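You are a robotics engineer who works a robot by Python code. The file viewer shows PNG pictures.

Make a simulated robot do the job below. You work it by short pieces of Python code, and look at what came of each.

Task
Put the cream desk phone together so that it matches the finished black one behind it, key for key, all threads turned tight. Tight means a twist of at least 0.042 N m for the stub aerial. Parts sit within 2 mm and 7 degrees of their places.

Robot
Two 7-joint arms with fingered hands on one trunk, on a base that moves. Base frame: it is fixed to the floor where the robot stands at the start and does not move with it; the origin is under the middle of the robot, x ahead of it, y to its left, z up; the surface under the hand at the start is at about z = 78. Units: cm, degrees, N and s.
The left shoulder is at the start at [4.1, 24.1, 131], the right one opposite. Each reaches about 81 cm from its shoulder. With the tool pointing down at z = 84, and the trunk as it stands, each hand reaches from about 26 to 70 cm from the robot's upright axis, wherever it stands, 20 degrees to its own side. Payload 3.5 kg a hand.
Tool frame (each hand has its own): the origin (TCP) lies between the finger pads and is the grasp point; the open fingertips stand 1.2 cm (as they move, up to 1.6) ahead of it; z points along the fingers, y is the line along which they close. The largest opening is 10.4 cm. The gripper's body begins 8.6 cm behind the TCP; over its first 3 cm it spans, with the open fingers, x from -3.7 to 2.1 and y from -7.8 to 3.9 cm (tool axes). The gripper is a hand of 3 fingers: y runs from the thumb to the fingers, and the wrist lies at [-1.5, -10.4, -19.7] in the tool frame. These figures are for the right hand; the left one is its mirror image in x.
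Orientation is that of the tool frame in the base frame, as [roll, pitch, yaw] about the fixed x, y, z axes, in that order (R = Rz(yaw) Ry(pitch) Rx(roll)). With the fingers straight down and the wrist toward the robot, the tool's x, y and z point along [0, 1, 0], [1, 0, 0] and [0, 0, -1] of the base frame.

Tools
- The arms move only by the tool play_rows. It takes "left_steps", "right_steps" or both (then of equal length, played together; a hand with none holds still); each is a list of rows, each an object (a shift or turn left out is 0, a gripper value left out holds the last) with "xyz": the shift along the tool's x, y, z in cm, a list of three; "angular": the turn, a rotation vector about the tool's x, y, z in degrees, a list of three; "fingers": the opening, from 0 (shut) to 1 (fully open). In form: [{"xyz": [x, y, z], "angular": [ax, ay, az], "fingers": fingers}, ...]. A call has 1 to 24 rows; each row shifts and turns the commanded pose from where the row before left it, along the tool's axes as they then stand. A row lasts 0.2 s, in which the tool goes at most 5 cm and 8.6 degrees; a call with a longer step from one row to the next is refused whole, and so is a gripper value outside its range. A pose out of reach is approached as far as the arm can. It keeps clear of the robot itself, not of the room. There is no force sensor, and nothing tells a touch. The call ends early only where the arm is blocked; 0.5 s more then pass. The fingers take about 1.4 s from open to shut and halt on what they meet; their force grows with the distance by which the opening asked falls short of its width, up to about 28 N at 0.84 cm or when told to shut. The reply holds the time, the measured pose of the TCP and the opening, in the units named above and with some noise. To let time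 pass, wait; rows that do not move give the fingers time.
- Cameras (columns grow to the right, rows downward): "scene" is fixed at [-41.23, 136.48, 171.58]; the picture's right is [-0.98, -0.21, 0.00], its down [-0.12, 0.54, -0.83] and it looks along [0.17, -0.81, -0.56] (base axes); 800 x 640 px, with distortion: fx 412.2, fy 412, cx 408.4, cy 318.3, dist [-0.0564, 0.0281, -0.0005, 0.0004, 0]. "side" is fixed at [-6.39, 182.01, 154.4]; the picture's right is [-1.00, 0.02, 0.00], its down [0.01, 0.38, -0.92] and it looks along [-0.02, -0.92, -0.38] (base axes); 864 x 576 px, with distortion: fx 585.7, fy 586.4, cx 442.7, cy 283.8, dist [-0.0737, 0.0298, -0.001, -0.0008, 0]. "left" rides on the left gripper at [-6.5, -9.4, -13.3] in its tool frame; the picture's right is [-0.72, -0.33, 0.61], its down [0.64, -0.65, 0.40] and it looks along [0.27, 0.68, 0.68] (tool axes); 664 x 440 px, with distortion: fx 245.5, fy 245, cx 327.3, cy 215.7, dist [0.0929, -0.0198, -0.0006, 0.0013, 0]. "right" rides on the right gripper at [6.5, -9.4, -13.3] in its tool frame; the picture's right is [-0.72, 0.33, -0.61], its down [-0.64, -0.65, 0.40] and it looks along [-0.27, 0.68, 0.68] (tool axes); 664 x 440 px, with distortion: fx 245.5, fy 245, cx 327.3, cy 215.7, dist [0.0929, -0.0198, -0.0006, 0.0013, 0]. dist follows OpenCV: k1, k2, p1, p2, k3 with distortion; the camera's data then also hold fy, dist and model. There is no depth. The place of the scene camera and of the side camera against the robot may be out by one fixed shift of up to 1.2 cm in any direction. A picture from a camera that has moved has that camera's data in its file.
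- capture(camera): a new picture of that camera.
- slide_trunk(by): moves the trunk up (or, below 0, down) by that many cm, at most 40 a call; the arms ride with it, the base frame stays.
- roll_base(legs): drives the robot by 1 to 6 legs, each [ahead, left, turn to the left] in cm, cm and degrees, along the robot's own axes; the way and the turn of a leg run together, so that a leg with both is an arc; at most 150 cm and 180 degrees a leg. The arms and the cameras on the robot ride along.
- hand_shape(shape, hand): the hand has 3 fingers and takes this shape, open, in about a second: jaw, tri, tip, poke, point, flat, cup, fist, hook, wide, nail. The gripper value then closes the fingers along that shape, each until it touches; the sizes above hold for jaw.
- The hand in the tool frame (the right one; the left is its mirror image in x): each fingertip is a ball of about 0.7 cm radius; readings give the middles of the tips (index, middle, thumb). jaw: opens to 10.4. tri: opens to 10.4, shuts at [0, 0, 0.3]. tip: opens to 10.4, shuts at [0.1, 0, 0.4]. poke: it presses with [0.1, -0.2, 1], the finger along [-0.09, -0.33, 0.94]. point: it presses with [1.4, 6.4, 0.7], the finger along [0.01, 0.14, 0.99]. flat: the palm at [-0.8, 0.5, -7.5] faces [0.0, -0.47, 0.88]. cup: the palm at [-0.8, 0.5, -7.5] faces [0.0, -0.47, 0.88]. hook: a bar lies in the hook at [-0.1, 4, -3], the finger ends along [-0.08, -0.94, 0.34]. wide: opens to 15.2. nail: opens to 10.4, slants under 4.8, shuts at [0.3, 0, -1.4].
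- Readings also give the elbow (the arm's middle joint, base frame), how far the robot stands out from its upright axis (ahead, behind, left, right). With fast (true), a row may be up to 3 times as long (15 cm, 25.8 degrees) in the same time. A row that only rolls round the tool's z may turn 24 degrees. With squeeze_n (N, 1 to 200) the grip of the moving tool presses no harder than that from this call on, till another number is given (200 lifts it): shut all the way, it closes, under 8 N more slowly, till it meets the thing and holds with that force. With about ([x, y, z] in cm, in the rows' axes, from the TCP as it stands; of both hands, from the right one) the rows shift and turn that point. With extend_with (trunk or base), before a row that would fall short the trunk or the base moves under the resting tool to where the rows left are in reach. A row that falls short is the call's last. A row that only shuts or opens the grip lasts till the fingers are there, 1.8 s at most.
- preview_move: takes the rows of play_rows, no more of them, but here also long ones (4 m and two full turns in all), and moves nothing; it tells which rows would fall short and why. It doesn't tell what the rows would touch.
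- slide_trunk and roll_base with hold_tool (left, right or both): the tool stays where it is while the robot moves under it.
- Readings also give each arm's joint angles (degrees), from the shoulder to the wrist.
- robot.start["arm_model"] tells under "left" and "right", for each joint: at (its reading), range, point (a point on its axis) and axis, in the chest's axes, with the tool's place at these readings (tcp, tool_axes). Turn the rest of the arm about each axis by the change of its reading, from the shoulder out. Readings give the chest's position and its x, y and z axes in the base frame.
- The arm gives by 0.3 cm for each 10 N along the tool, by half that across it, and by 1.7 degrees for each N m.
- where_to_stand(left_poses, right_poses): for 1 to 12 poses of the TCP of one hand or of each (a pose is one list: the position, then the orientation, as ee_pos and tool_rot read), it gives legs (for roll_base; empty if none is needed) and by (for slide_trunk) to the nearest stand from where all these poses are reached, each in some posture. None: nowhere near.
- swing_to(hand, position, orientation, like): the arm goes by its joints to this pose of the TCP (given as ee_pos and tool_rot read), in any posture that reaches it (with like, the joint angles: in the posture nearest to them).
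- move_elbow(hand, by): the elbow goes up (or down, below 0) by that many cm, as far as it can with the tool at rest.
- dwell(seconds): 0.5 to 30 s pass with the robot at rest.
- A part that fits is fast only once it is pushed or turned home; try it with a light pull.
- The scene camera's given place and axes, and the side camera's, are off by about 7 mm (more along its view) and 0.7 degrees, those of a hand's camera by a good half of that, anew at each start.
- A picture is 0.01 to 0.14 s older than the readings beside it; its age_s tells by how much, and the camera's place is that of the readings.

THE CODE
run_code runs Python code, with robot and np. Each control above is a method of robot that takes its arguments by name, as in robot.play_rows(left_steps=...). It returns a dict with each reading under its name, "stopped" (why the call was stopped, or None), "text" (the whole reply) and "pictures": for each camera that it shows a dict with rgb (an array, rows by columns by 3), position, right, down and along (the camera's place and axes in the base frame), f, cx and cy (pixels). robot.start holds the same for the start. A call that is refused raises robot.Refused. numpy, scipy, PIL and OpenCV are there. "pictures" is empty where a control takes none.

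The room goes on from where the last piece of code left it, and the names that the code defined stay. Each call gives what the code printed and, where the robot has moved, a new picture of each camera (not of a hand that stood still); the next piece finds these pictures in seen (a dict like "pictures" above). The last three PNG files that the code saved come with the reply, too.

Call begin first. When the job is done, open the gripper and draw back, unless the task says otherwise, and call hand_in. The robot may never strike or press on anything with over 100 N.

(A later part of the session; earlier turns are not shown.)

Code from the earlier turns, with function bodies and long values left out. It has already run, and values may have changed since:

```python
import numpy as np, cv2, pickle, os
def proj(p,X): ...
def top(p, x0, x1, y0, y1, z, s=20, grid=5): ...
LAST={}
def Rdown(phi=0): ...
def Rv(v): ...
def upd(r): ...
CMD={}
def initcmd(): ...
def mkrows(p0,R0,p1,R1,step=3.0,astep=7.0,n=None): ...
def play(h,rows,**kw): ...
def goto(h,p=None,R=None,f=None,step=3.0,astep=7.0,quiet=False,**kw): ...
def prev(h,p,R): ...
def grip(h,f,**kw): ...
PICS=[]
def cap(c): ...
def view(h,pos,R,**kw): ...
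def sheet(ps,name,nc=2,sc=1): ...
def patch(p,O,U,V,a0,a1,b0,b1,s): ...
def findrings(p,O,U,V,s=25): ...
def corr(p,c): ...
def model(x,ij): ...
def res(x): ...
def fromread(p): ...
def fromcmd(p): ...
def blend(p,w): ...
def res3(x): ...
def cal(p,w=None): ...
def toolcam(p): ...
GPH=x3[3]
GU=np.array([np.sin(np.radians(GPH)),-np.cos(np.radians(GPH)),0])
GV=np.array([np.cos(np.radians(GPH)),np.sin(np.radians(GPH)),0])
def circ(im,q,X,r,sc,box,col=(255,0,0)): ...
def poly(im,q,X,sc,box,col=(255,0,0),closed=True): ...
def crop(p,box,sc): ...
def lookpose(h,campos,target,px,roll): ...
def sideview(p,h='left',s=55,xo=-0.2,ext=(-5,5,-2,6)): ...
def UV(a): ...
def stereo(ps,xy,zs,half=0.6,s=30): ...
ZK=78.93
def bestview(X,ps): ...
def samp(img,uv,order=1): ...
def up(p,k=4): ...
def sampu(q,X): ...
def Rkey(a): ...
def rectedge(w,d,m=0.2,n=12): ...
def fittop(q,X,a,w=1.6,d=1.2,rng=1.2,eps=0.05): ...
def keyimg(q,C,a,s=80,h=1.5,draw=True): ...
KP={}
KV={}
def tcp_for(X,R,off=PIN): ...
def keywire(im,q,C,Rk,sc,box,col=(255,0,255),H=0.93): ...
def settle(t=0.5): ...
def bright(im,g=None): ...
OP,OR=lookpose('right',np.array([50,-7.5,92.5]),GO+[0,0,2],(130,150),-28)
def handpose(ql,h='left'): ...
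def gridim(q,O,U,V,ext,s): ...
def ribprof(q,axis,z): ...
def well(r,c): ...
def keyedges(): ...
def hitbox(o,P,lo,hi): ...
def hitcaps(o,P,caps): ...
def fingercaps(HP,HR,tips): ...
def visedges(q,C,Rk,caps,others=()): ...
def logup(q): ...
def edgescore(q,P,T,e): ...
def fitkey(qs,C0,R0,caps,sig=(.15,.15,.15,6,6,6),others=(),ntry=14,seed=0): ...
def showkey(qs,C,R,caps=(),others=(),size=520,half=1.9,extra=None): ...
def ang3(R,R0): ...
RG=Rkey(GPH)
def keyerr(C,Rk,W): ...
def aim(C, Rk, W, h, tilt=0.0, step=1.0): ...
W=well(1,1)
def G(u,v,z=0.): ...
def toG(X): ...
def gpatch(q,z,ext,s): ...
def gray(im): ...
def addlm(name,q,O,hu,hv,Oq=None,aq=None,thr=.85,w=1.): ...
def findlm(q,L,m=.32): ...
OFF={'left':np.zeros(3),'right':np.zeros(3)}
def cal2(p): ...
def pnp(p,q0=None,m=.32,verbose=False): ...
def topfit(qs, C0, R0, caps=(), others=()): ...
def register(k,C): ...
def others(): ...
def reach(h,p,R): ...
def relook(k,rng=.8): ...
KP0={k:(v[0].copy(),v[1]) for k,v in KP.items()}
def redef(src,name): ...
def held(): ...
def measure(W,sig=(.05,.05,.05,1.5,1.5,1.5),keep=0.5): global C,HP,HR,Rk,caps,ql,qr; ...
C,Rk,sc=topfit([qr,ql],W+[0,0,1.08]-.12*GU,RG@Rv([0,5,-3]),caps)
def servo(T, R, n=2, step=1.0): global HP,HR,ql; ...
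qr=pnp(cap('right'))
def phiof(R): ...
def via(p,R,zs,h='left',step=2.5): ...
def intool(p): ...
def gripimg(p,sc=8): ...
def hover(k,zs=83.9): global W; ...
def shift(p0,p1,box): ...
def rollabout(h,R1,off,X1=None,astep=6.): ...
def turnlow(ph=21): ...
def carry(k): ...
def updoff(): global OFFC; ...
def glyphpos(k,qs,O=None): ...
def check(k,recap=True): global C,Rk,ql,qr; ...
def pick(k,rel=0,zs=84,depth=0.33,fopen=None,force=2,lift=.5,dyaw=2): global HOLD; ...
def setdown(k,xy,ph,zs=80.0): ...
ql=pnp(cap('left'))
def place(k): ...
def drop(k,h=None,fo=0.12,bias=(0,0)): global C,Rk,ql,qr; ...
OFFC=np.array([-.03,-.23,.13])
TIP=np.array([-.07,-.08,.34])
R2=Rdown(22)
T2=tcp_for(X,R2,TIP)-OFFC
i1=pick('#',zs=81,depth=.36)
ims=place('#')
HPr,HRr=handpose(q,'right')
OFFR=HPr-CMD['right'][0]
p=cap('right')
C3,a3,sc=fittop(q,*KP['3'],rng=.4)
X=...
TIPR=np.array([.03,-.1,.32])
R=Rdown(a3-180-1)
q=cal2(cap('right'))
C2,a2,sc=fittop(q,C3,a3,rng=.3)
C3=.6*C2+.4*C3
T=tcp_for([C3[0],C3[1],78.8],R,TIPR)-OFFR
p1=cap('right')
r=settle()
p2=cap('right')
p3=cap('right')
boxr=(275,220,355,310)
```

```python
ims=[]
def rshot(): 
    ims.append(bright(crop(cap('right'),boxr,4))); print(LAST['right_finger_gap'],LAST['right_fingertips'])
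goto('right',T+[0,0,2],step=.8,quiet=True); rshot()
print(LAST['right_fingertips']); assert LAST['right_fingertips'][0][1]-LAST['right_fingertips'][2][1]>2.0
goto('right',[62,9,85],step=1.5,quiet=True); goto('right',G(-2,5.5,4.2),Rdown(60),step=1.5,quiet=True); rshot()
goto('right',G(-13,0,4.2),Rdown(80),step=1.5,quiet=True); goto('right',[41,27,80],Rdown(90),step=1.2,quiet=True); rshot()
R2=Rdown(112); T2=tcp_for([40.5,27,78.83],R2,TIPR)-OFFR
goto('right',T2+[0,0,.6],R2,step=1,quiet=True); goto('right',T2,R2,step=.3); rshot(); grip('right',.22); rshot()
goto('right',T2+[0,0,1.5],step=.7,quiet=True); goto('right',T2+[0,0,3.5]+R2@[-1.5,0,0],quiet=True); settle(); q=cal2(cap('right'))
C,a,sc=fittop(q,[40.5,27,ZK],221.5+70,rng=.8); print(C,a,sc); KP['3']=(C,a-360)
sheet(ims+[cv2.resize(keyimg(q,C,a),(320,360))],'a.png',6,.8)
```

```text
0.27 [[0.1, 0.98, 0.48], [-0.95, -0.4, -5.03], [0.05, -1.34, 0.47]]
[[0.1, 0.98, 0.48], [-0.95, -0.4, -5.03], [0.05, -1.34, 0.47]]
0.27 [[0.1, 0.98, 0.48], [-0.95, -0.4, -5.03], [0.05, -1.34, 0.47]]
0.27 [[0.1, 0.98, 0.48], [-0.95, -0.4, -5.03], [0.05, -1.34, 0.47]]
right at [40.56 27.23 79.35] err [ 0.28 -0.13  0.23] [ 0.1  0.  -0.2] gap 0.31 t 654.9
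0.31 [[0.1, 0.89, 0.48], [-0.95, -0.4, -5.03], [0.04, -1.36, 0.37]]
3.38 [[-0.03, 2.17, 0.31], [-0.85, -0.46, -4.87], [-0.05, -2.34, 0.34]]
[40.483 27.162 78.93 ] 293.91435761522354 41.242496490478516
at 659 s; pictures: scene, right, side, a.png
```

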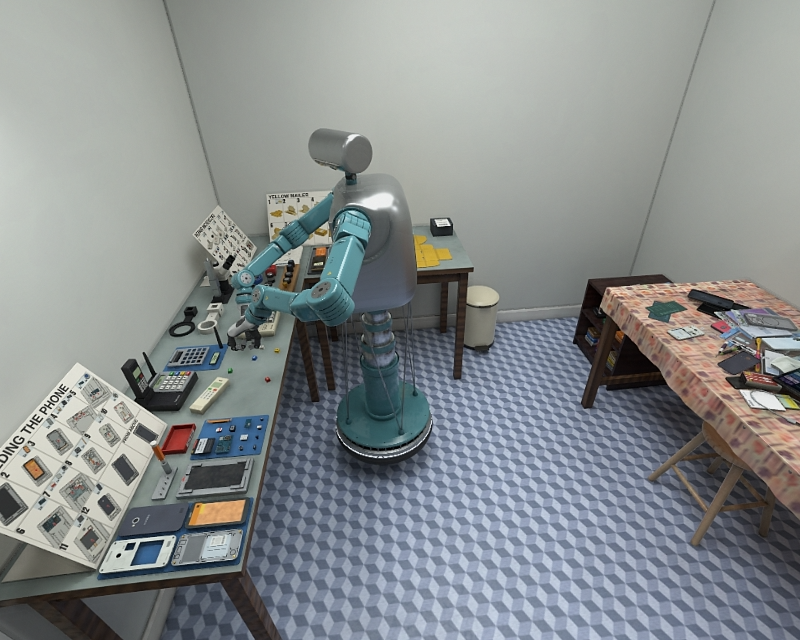

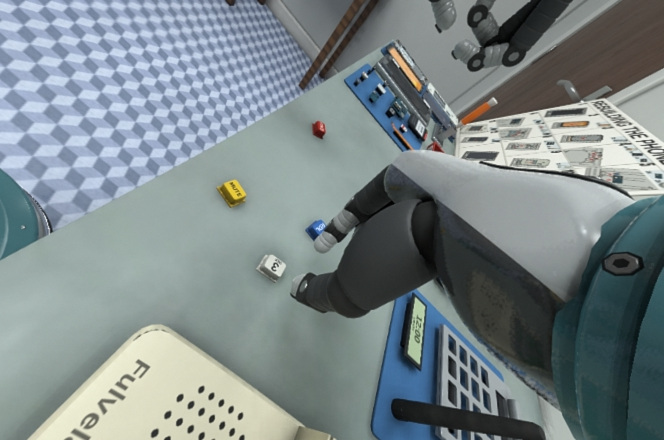

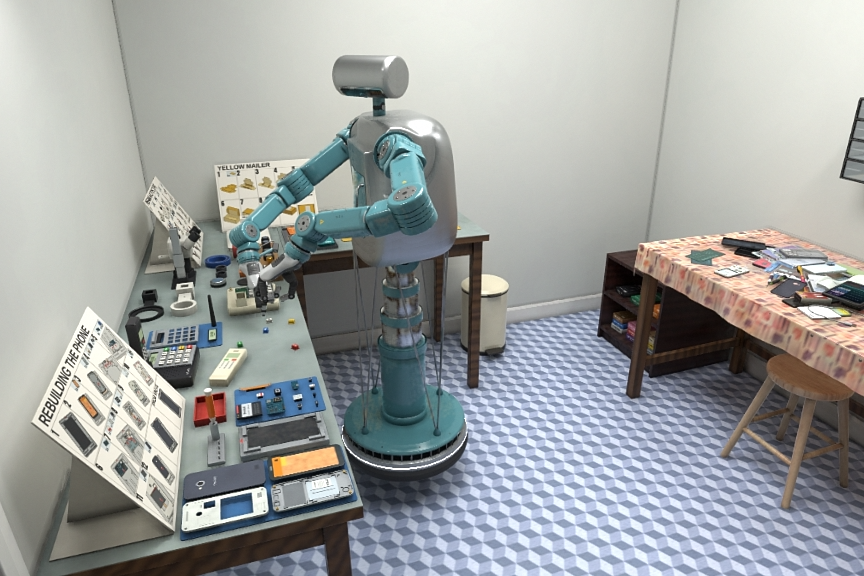

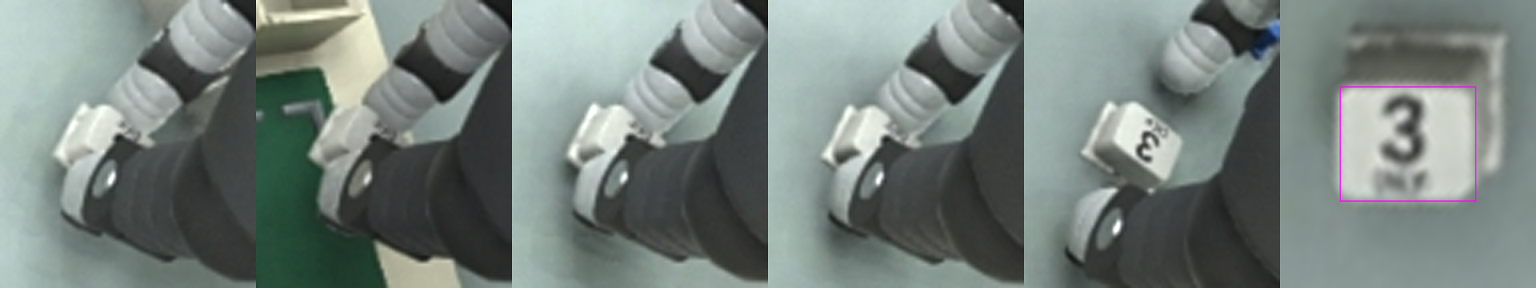

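```python
KV['3']=q; KP0['3']=(C.copy(),a)
goto('right',[42,24,88],Rdown(100),quiet=True); upd(robot.hand_shape(shape='nail',hand='right')); grip('right',.15)
OP,OR=lookpose('right',np.array([50,-8.5,92.5]),G(1,-.5,2),(135,165),-28); print(OP)
goto('right',[52,8,93],Rdown(75),quiet=True); goto('right',OP+[-1,-1,4],OR,quiet=True); goto('right',OP,OR,step=1.5); settle()
p=cap('right'); q=pnp(p,verbose=True); OFF['right']=handpose(q,'right')[0]-handpose(cal(p),'right')[0]
goto('left',[38,34,86],Rdown(-30),quiet=True)
i1=pick('3',zs=84,depth=.36); sheet(i1,'b.png',3,.6); turnlow(); ims=place('3')
sheet(ims,'a.png',4,.8)
```

```text
[58.821  5.685 87.518]
right at [59.03  5.48 87.34] err [ 0.21 -0.21 -0.18] [-0.   0.3 -0.1] gap 1.68 t 667.9
right [-0.064  0.069  0.056  0.072  0.017  0.067] {'r02': 0.02, 'r03': 0.06, 'r13': 0.05, 'r23': 0.05, 'r33': 0.03, 'F': 0.08, 'la': 0.02, 'd3': 0.05, 'd5': 0.01, 'c1': 0.23, 'c2': 0.17, 'k*': 0.06, 'k5': 0.05, 'k7': 0.12, 'k1': 0.14, 'k2': 0.04, 'k4': 0.05, 'k8': 0.08, 'k0': 0.14, 'k6': 0.44, 'k9': 0.67, 'k#': 0.01}
3 seen [-0.022 -0.207  0.   ] 0.9 41
read-cmd [ 0.094 -0.247  0.11 ] gap 0.92 0.91 [[-0.36, 1.12, -1.3], [0.84, -0.42, -4.99], [-0.3, -1.29, -1.46]] t 678.8
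left at [40.63 27.32 78.25] err [ 0.054 -0.205  0.26 ] gap 0.82 t 682.3
 in hand [-0.284 -0.099 -1.277] err [0.156 0.106 2.355] [ 2.282 -2.046  0.357] sc 0.59 hand-cmd [-0.088 -0.262  0.128] gap 0.82 lm 17 15
 in hand [-0.324 -0.167 -1.294] err [-0.018 -0.035  0.81 ] [ 2.704 -1.753  1.401] sc 0.63 hand-cmd [-0.082 -0.2    0.072] gap 0.82 lm 12 13
 in hand [-0.325 -0.179 -1.299] err [-0.034 -0.045  0.714] [ 3.164 -0.917  0.712] sc 0.66 hand-cmd [-0.113 -0.171  0.087] gap 0.82 lm 12 13
 release at [-0.034 -0.025  0.705] [ 2.728 -1.583  0.421]
NOT SEATED? 3 None edges: [0.154 0.119 1.001] [ 0.27  -8.44   5.971]
Traceback (most recent call last):
  File "code77", line 8, in <module>
    i1=pick('3',zs=84,depth=.36); sheet(i1,'b.png',3,.6); turnlow(); ims=place('3')
                                                                         ~~~~~^^^^^
  File "code69", line 8, in place
    if k not in PLACED: sheet(ims,'a.png',4); raise RuntimeError('not seated')
                                              ^^^^^^^^^^^^^^^^^^^^^^^^^^^^^^^^
RuntimeError: not seated
at 695 s; pictures: scene, right, left, side, b.png, a.png
```

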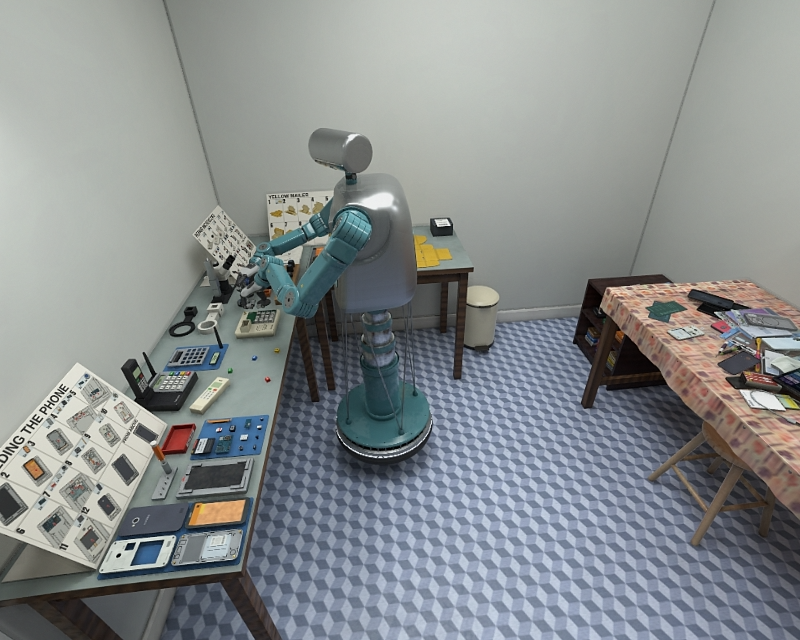

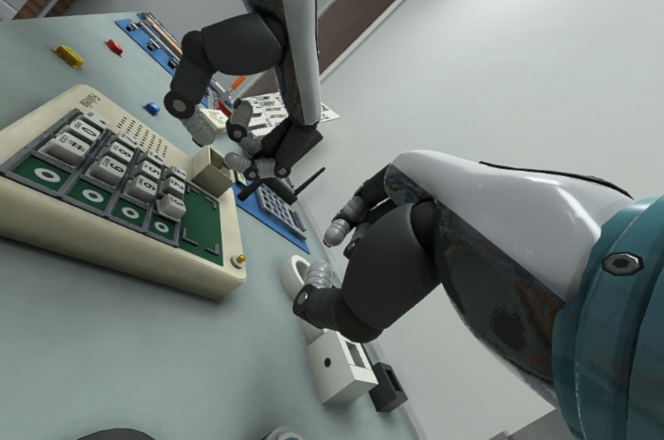

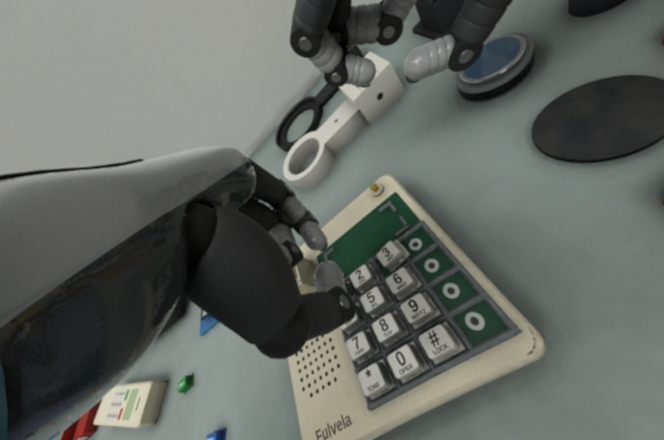

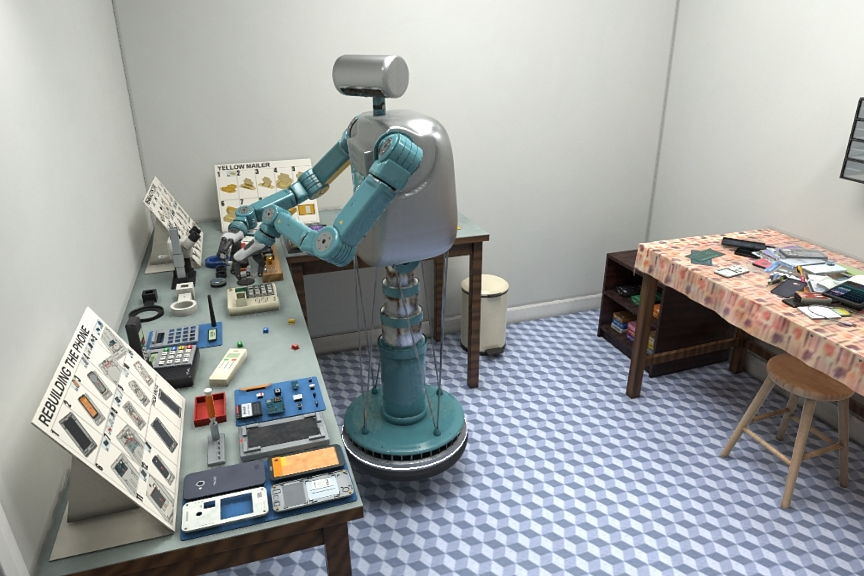

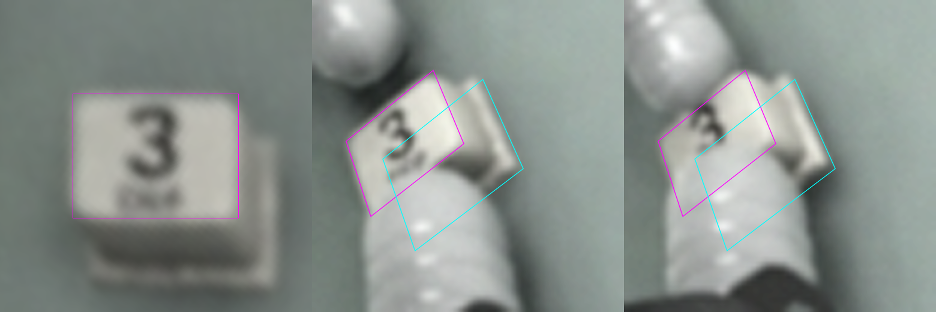

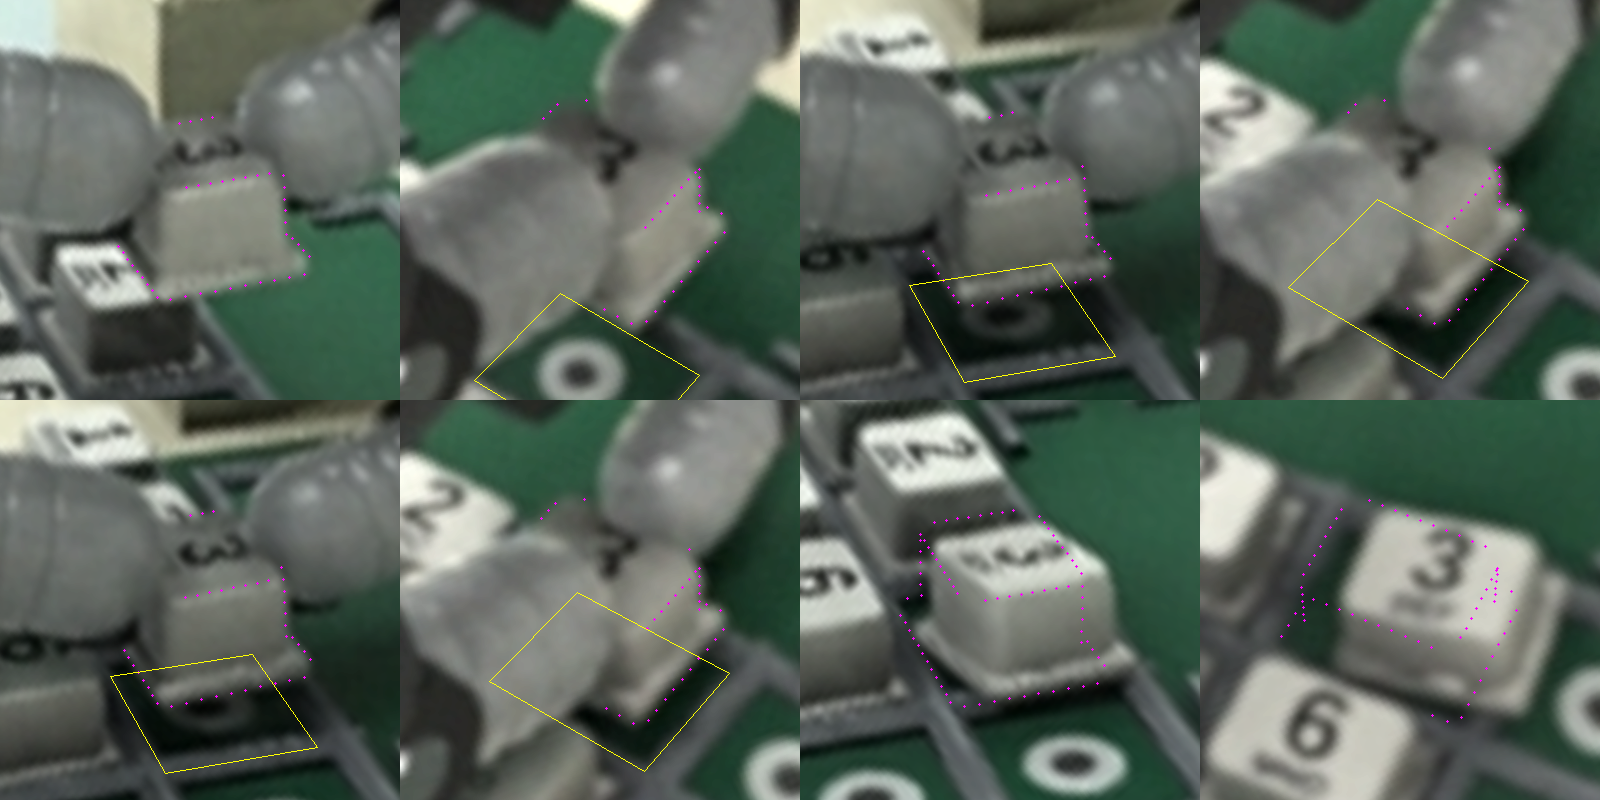

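```python
def lying(W,guess,ang):
    global C,Rk
    HP,HR=handpose(ql); caps=fingercaps(HP,HR,LAST['left_fingertips'])
    C,Rk,sc=fitkey([qr,ql],W+guess[0]*GU+guess[1]*GV+[0,0,guess[2]],RG@Rv(ang),caps,sig=(.12,.12,.08,4,4,6),others=others(),ntry=24)
    print(toG(C)-toG(W),keyerr(C,Rk,W),sc)
    C,Rk,sc=topfit([qr,ql],C,Rk,caps); print(toG(C)-toG(W),keyerr(C,Rk,W),sc)
    c=np.array([[1,1],[1,-1],[-1,-1],[-1,1.]])
    return showkey([qr,ql],C,Rk,caps,others(),size=600,extra=W+(c[:,:1]*.95*GU+c[:,1:]*.75*GV))
sheet(lying(W,(.35,.15,1.15),(3,-9,14)),'a.png')
```

```text
[0.361 0.056 1.168] (array([0.499, 0.092, 0.179]), array([ 1.579, -8.011,  7.061])) 0.725935929736696
[0.389 0.052 1.136] (array([0.539, 0.06 , 0.147]), array([-0.117, -8.661,  7.88 ])) 142.77005194160364
at 695 s; pictures: a.png
```

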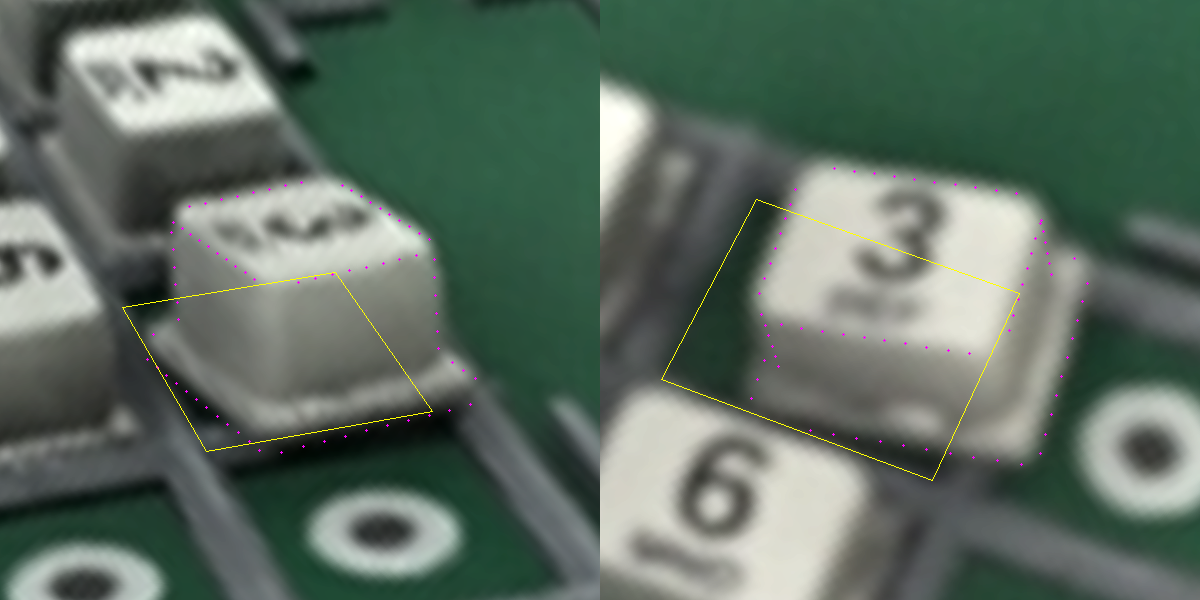

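```python
goto('left',CMD['left'][0]+[0,0,2.5],quiet=True)
r=upd(robot.hand_shape(shape='poke',hand='left')); print(r['left_fingertips'],r['left_finger_gap'])
R=Rdown(GPH); POKE=np.array(r['left_fingertips'][0])
T=tcp_for(G(3.45,2.7,3.2),R,POKE); goto('left',T-OFFC,R,step=1.5,quiet=True); settle()
qr=pnp(cap('right')); ql=pnp(cap('left')); HP,HR=handpose(ql); print(toG(HP+HR@POKE),LAST['left_fingertips'])
def ballimg(X,r=.7,size=500):
    ims=[]
    for q in(qr,ql):
        c=proj(q,X); bx=(int(c[0])-40,int(c[1])-35,int(c[0])+40,int(c[1])+45); im=bright(crop(q,bx,6)); circ(im,q,X,r,6,bx); ims.append(im)
    return ims
sheet(ballimg(HP+HR@POKE),'a.png')
```

```text
[[-0.11, 0.64, 0.52], [0.98, -0.25, -4.27], [-1.17, 0.12, -3.63]] 0.0
[3.281 2.542 3.182] [[-0.21, 0.01, 0.32], [0.8, -0.4, -4.65], [-0.57, -0.33, -4.12]]
at 699 s; pictures: scene, left, side, a.png
```

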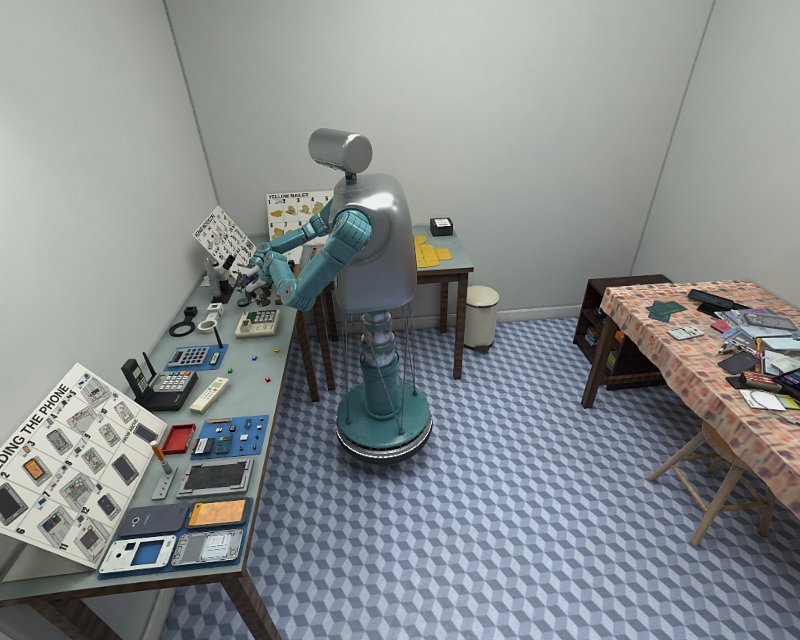

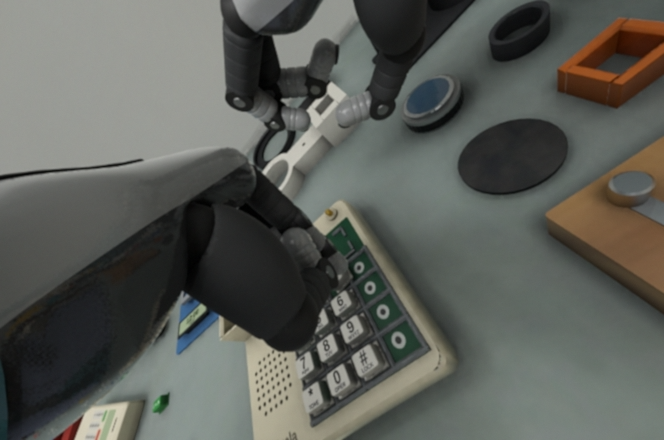

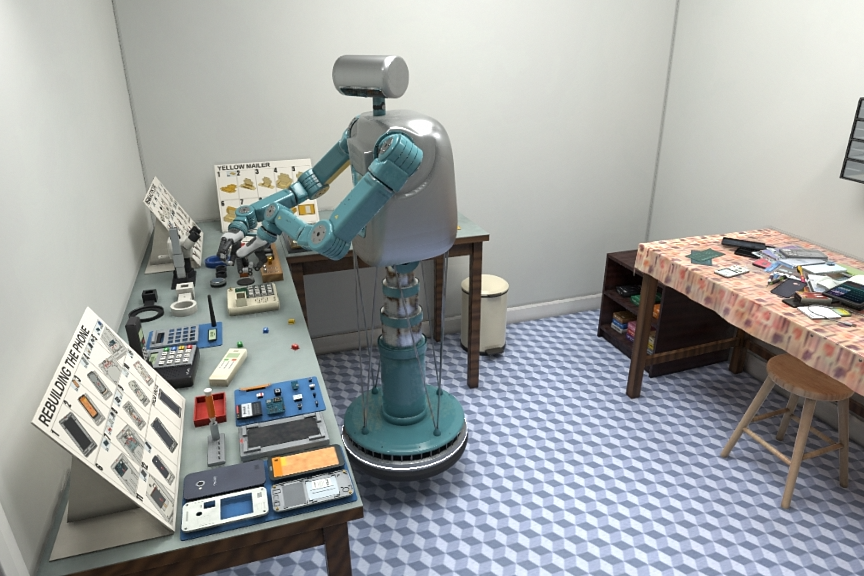

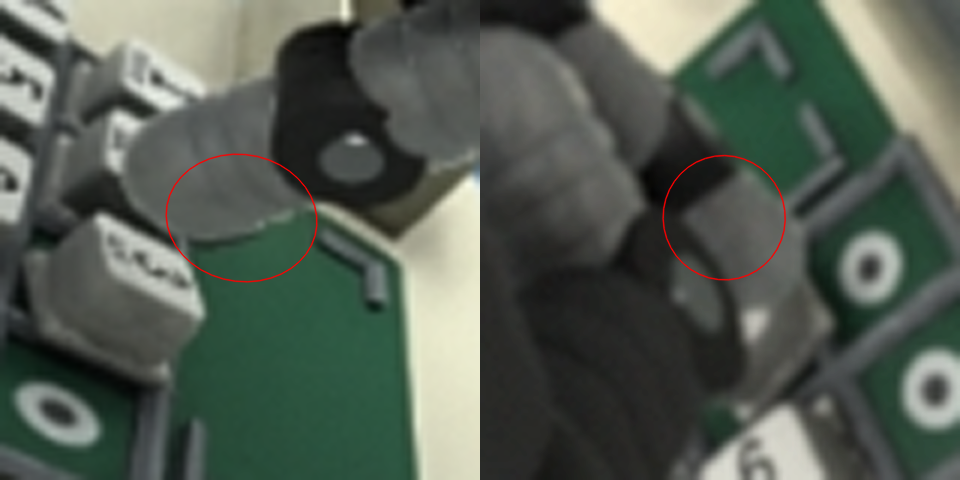

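```python
POKE=np.array([-.17,.02,.33])
def look2():
    global qr,ql,HP,HR
    settle(); qr=pnp(cap('right')); ql=pnp(cap('left')); HP,HR=handpose(ql)
def pokeat(u,v,z,step=.5):
    goto('left',CMD['left'][0]+G(u,v,z)-(HP+HR@POKE),step=step,quiet=True); look2(); print('ball',toG(HP+HR@POKE),LAST['left_fingertips'][0],ql['nlm'])
    return ballimg(HP+HR@POKE)
ims=pokeat(3.5,2.7,2.3); ims+=pokeat(3.45,2.7,1.12); ims+=pokeat(3.0,2.7,1.1,.15)
sheet(ims,'a.png',6,.55)
```

```text
ball [3.504 2.775 2.308] [-0.21, 0.01, 0.32] 16
ball [3.474 2.67  1.103] [-0.21, 0.01, 0.32] 14
ball [2.98  2.71  1.141] [-0.21, 0.01, 0.32] 14
at 704 s; pictures: scene, left, side, a.png
```

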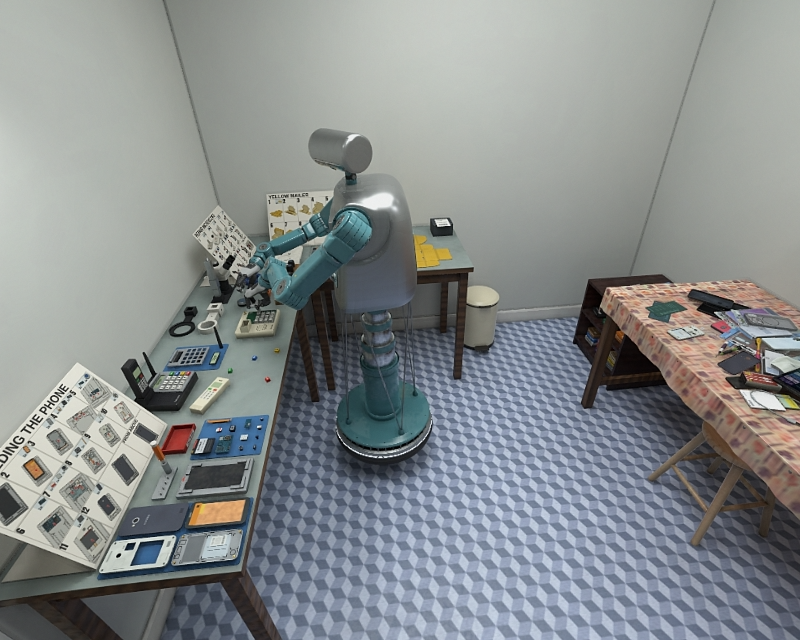

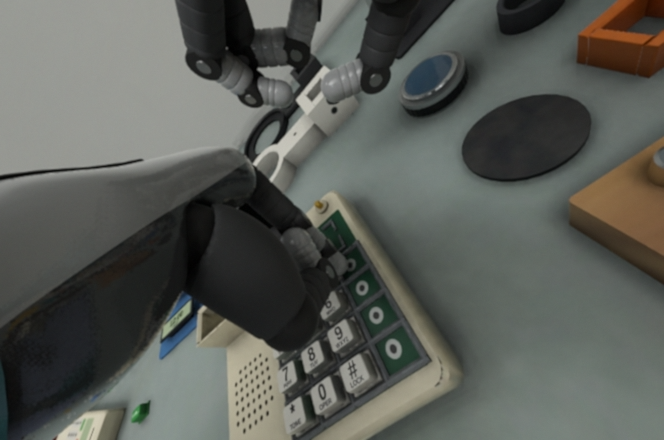

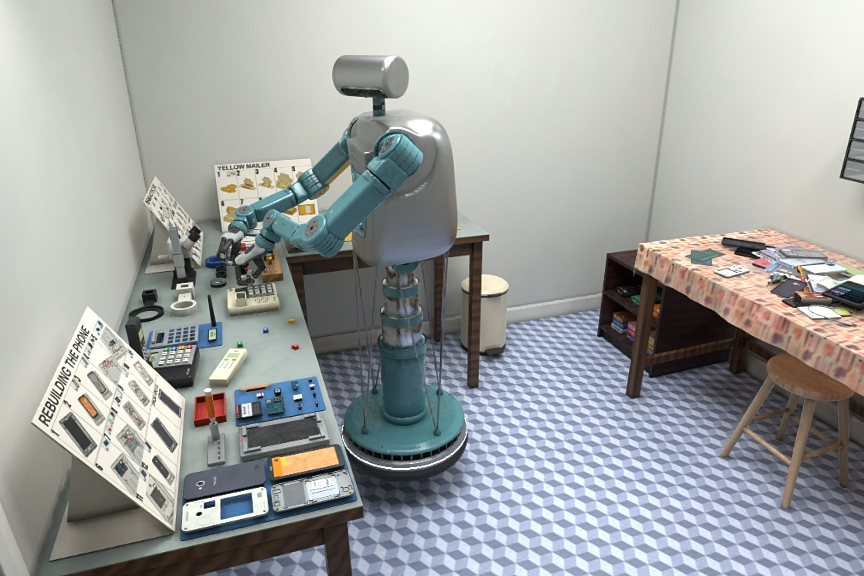

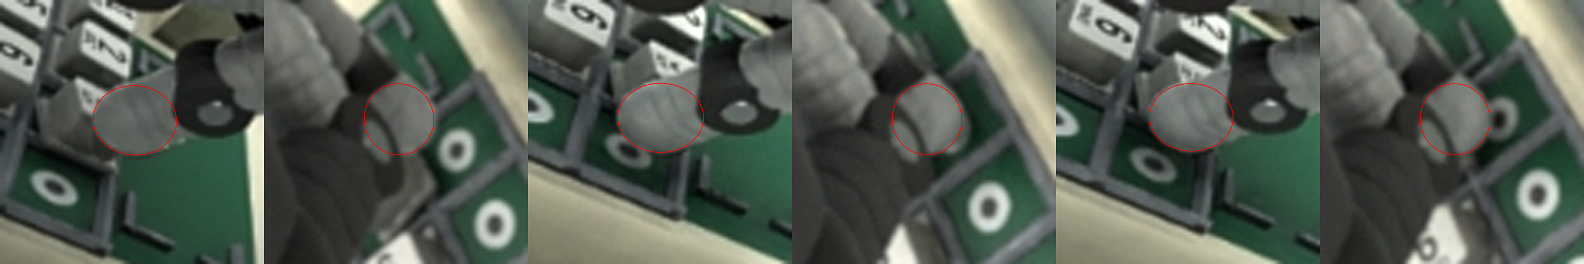

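```python
ims=pokeat(2.7,2.7,1.1,.1)
goto('left',CMD['left'][0]+.6*GU,step=.3,quiet=True); goto('left',CMD['left'][0]+[0,0,3.5]-3*GU*0,step=1,quiet=True); goto('left',CMD['left'][0]-4*GU+[0,0,1],quiet=True)
sheet(check('3'),'a.png')
```

```text
ball [2.783 2.718 1.127] [-0.21, 0.01, 0.32] 13
NOT SEATED? 3 [0.126 0.032 1.117] edges: [0.1   0.032 1.112] [ 0.731 -7.523  6.122]
at 709 s; pictures: scene, left, side, a.png
```

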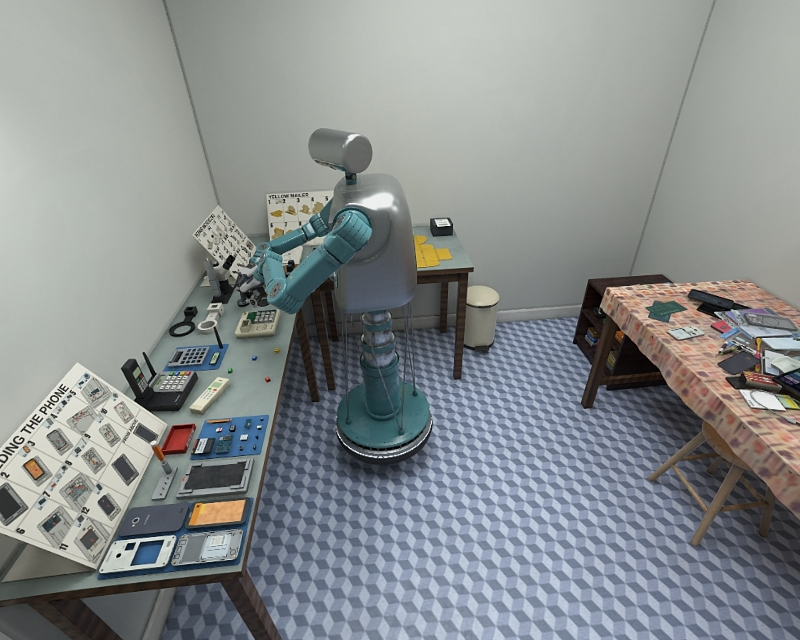

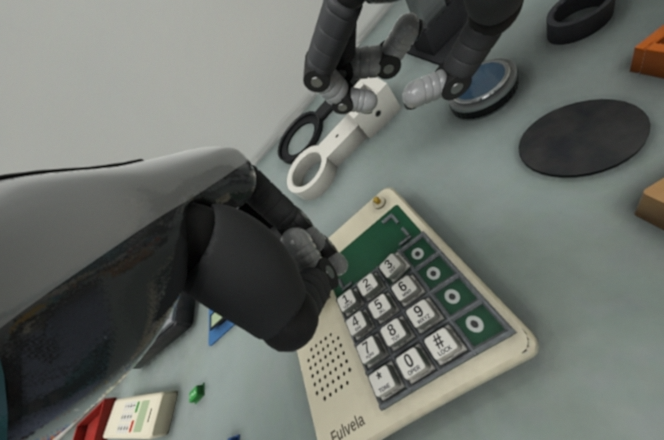

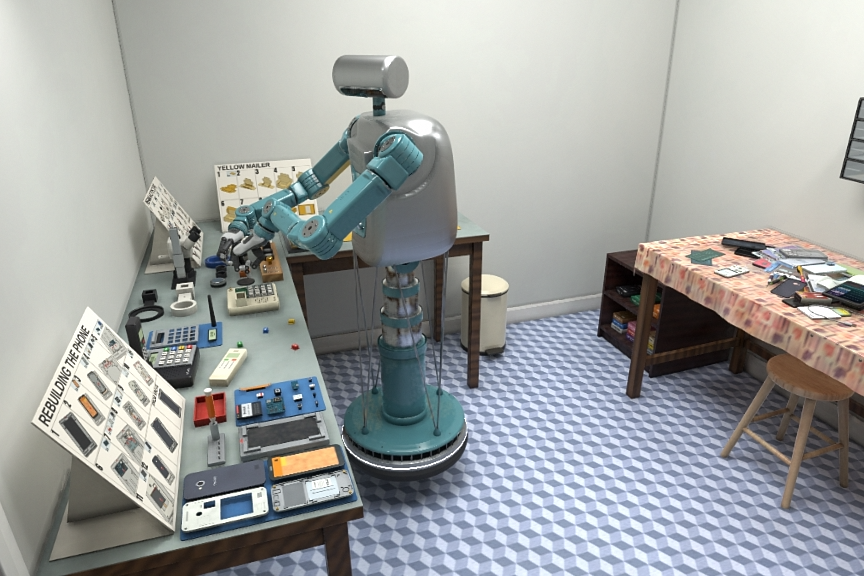

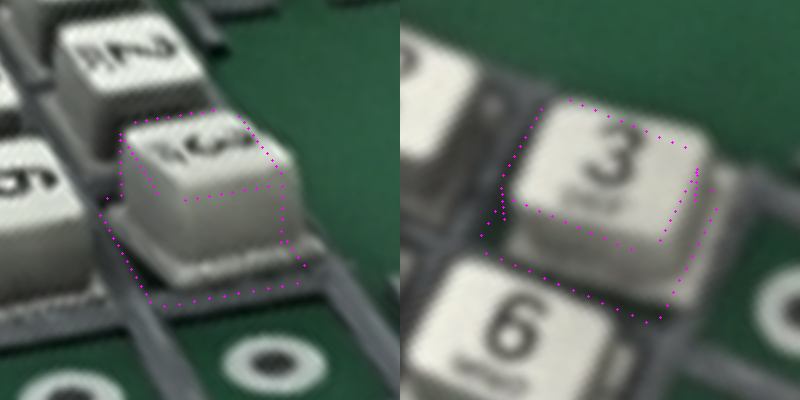

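```python
goto('left',tcp_for(G(3.3,2.55,3.2),R,POKE)-OFFC,R,step=1.5,quiet=True); look2()
pokeat(3.3,2.55,1.14); pokeat(2.8,2.55,1.12,.2); ims=pokeat(2.5,2.55,1.1,.1)
goto('left',CMD['left'][0]+.6*GU,step=.3,quiet=True); goto('left',CMD['left'][0]+[0,0,3.5],step=1,quiet=True); goto('left',CMD['left'][0]-4*GU+[0,0,1],quiet=True)
sheet(check('3'),'a.png')
```

```text
ball [3.257 2.515 1.207] [-0.21, 0.01, 0.32] 14
ball [2.807 2.577 1.109] [-0.21, 0.01, 0.32] 13
ball [2.538 2.52  1.067] [-0.21, 0.01, 0.32] 15
SEATED 3 [ 0.027 -0.03   1.004] edges: [-0.054 -0.014  0.97 ] [0.891 1.66  2.012]
at 718 s; pictures: scene, left, side, a.png
```

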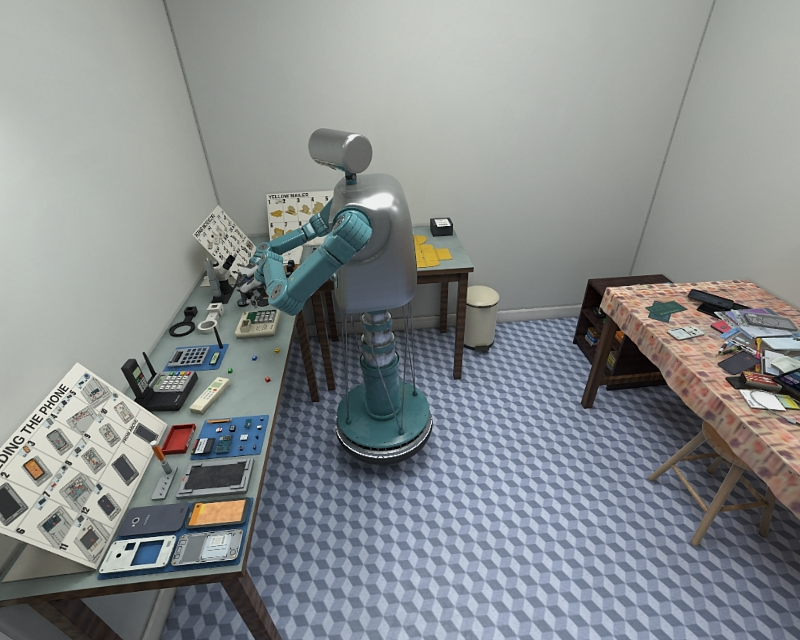

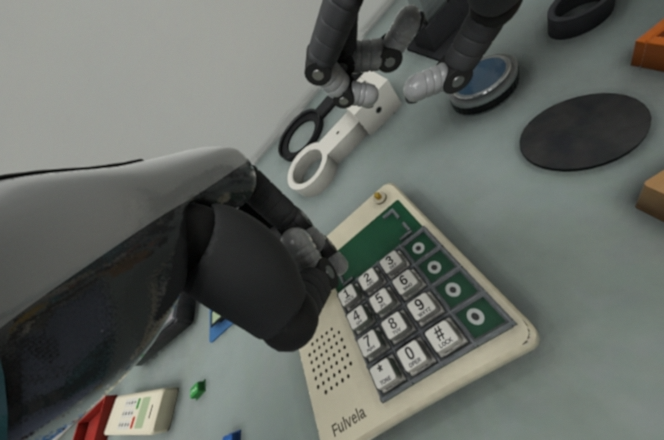

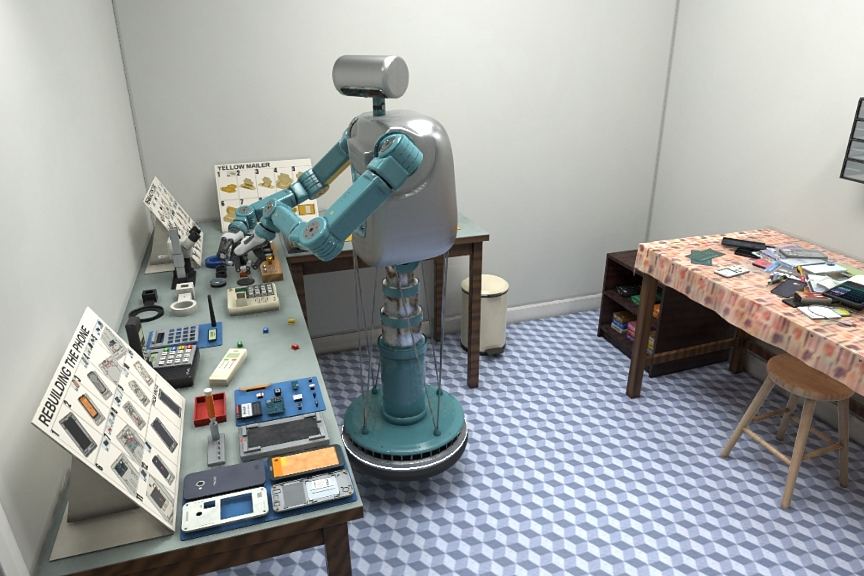

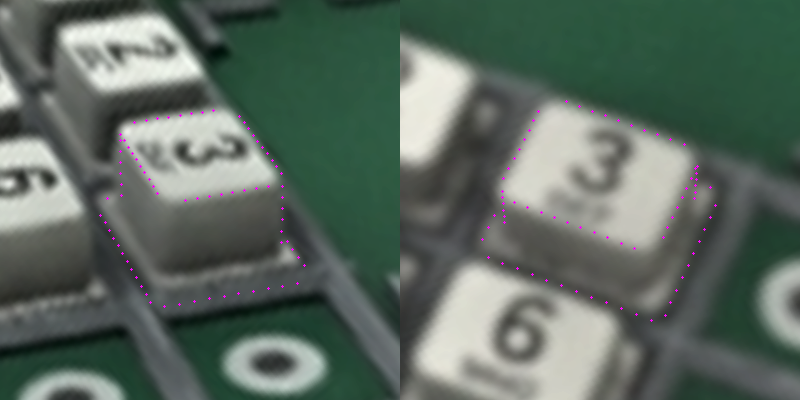

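```python
OFFC=np.array([-.06,-.22,.12]); OFF['left']=np.array([-.05,-.13,.07])
goto('left',[38,26,87],Rdown(40),quiet=True); upd(robot.hand_shape(shape='nail',hand='left')); grip('left',.19); settle()
ims=pick('END',rel=180,zs=84,depth=.42)
goto('left',[35,39.5,78.2],step=1.5,quiet=True); held()
turnlow(-30); turnlow(-105)
ims+=setdown('END',(35,39.5),-105,zs=78)
ims+=pick('END',zs=81,depth=.36); turnlow()
sheet(ims,'b.png',4,.6)
sheet(carry('END'),'a.png',4)
```

```text
END seen [-0.181 -0.043  0.   ] -1.3 27
read-cmd [ 0.174 -0.063  0.28 ] gap 0.72 0.71 [[-0.28, 1.01, -1.29], [0.91, -0.4, -5.11], [-0.23, -1.29, -1.56]] t 732.0
left at [35.71 39.23 78.34] err [ 0.302 -0.111  0.14 ] gap 0.69 t 737.1
left at [35.52 38.93 78.49] err [ 0.188 -0.024  0.29 ] gap 0.68 t 740.1
END put at [34.956 39.656 78.93 ] 72.8 expected 73.0 32
END seen [ 0.162 -0.167  0.   ] 1.1 31
read-cmd [ 0.305 -0.065  0.26 ] gap 0.83 0.78 [[-0.29, 1.05, -1.3], [0.91, -0.42, -5.12], [-0.23, -1.38, -1.57]] t 757.7
left at [35.43 40.01 78.33] err [ 0.208 -0.069  0.33 ] gap 0.78 t 760.2
 in hand [-0.134 -0.142 -0.998] err [-0.02  -0.275  2.057] [-4.896 -6.204  1.745] sc 0.66 hand-cmd [-0.305 -0.2    0.1  ] gap 0.78 lm 12 6
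 in hand [-0.111 -0.159 -0.962] err [-0.016  0.052  0.81 ] [-2.913 -5.332 -1.113] sc 0.58 hand-cmd [-0.272 -0.202  0.1  ] gap 0.78 lm 8 6
at 770 s; pictures: scene, left, side, b.png, a.png
```

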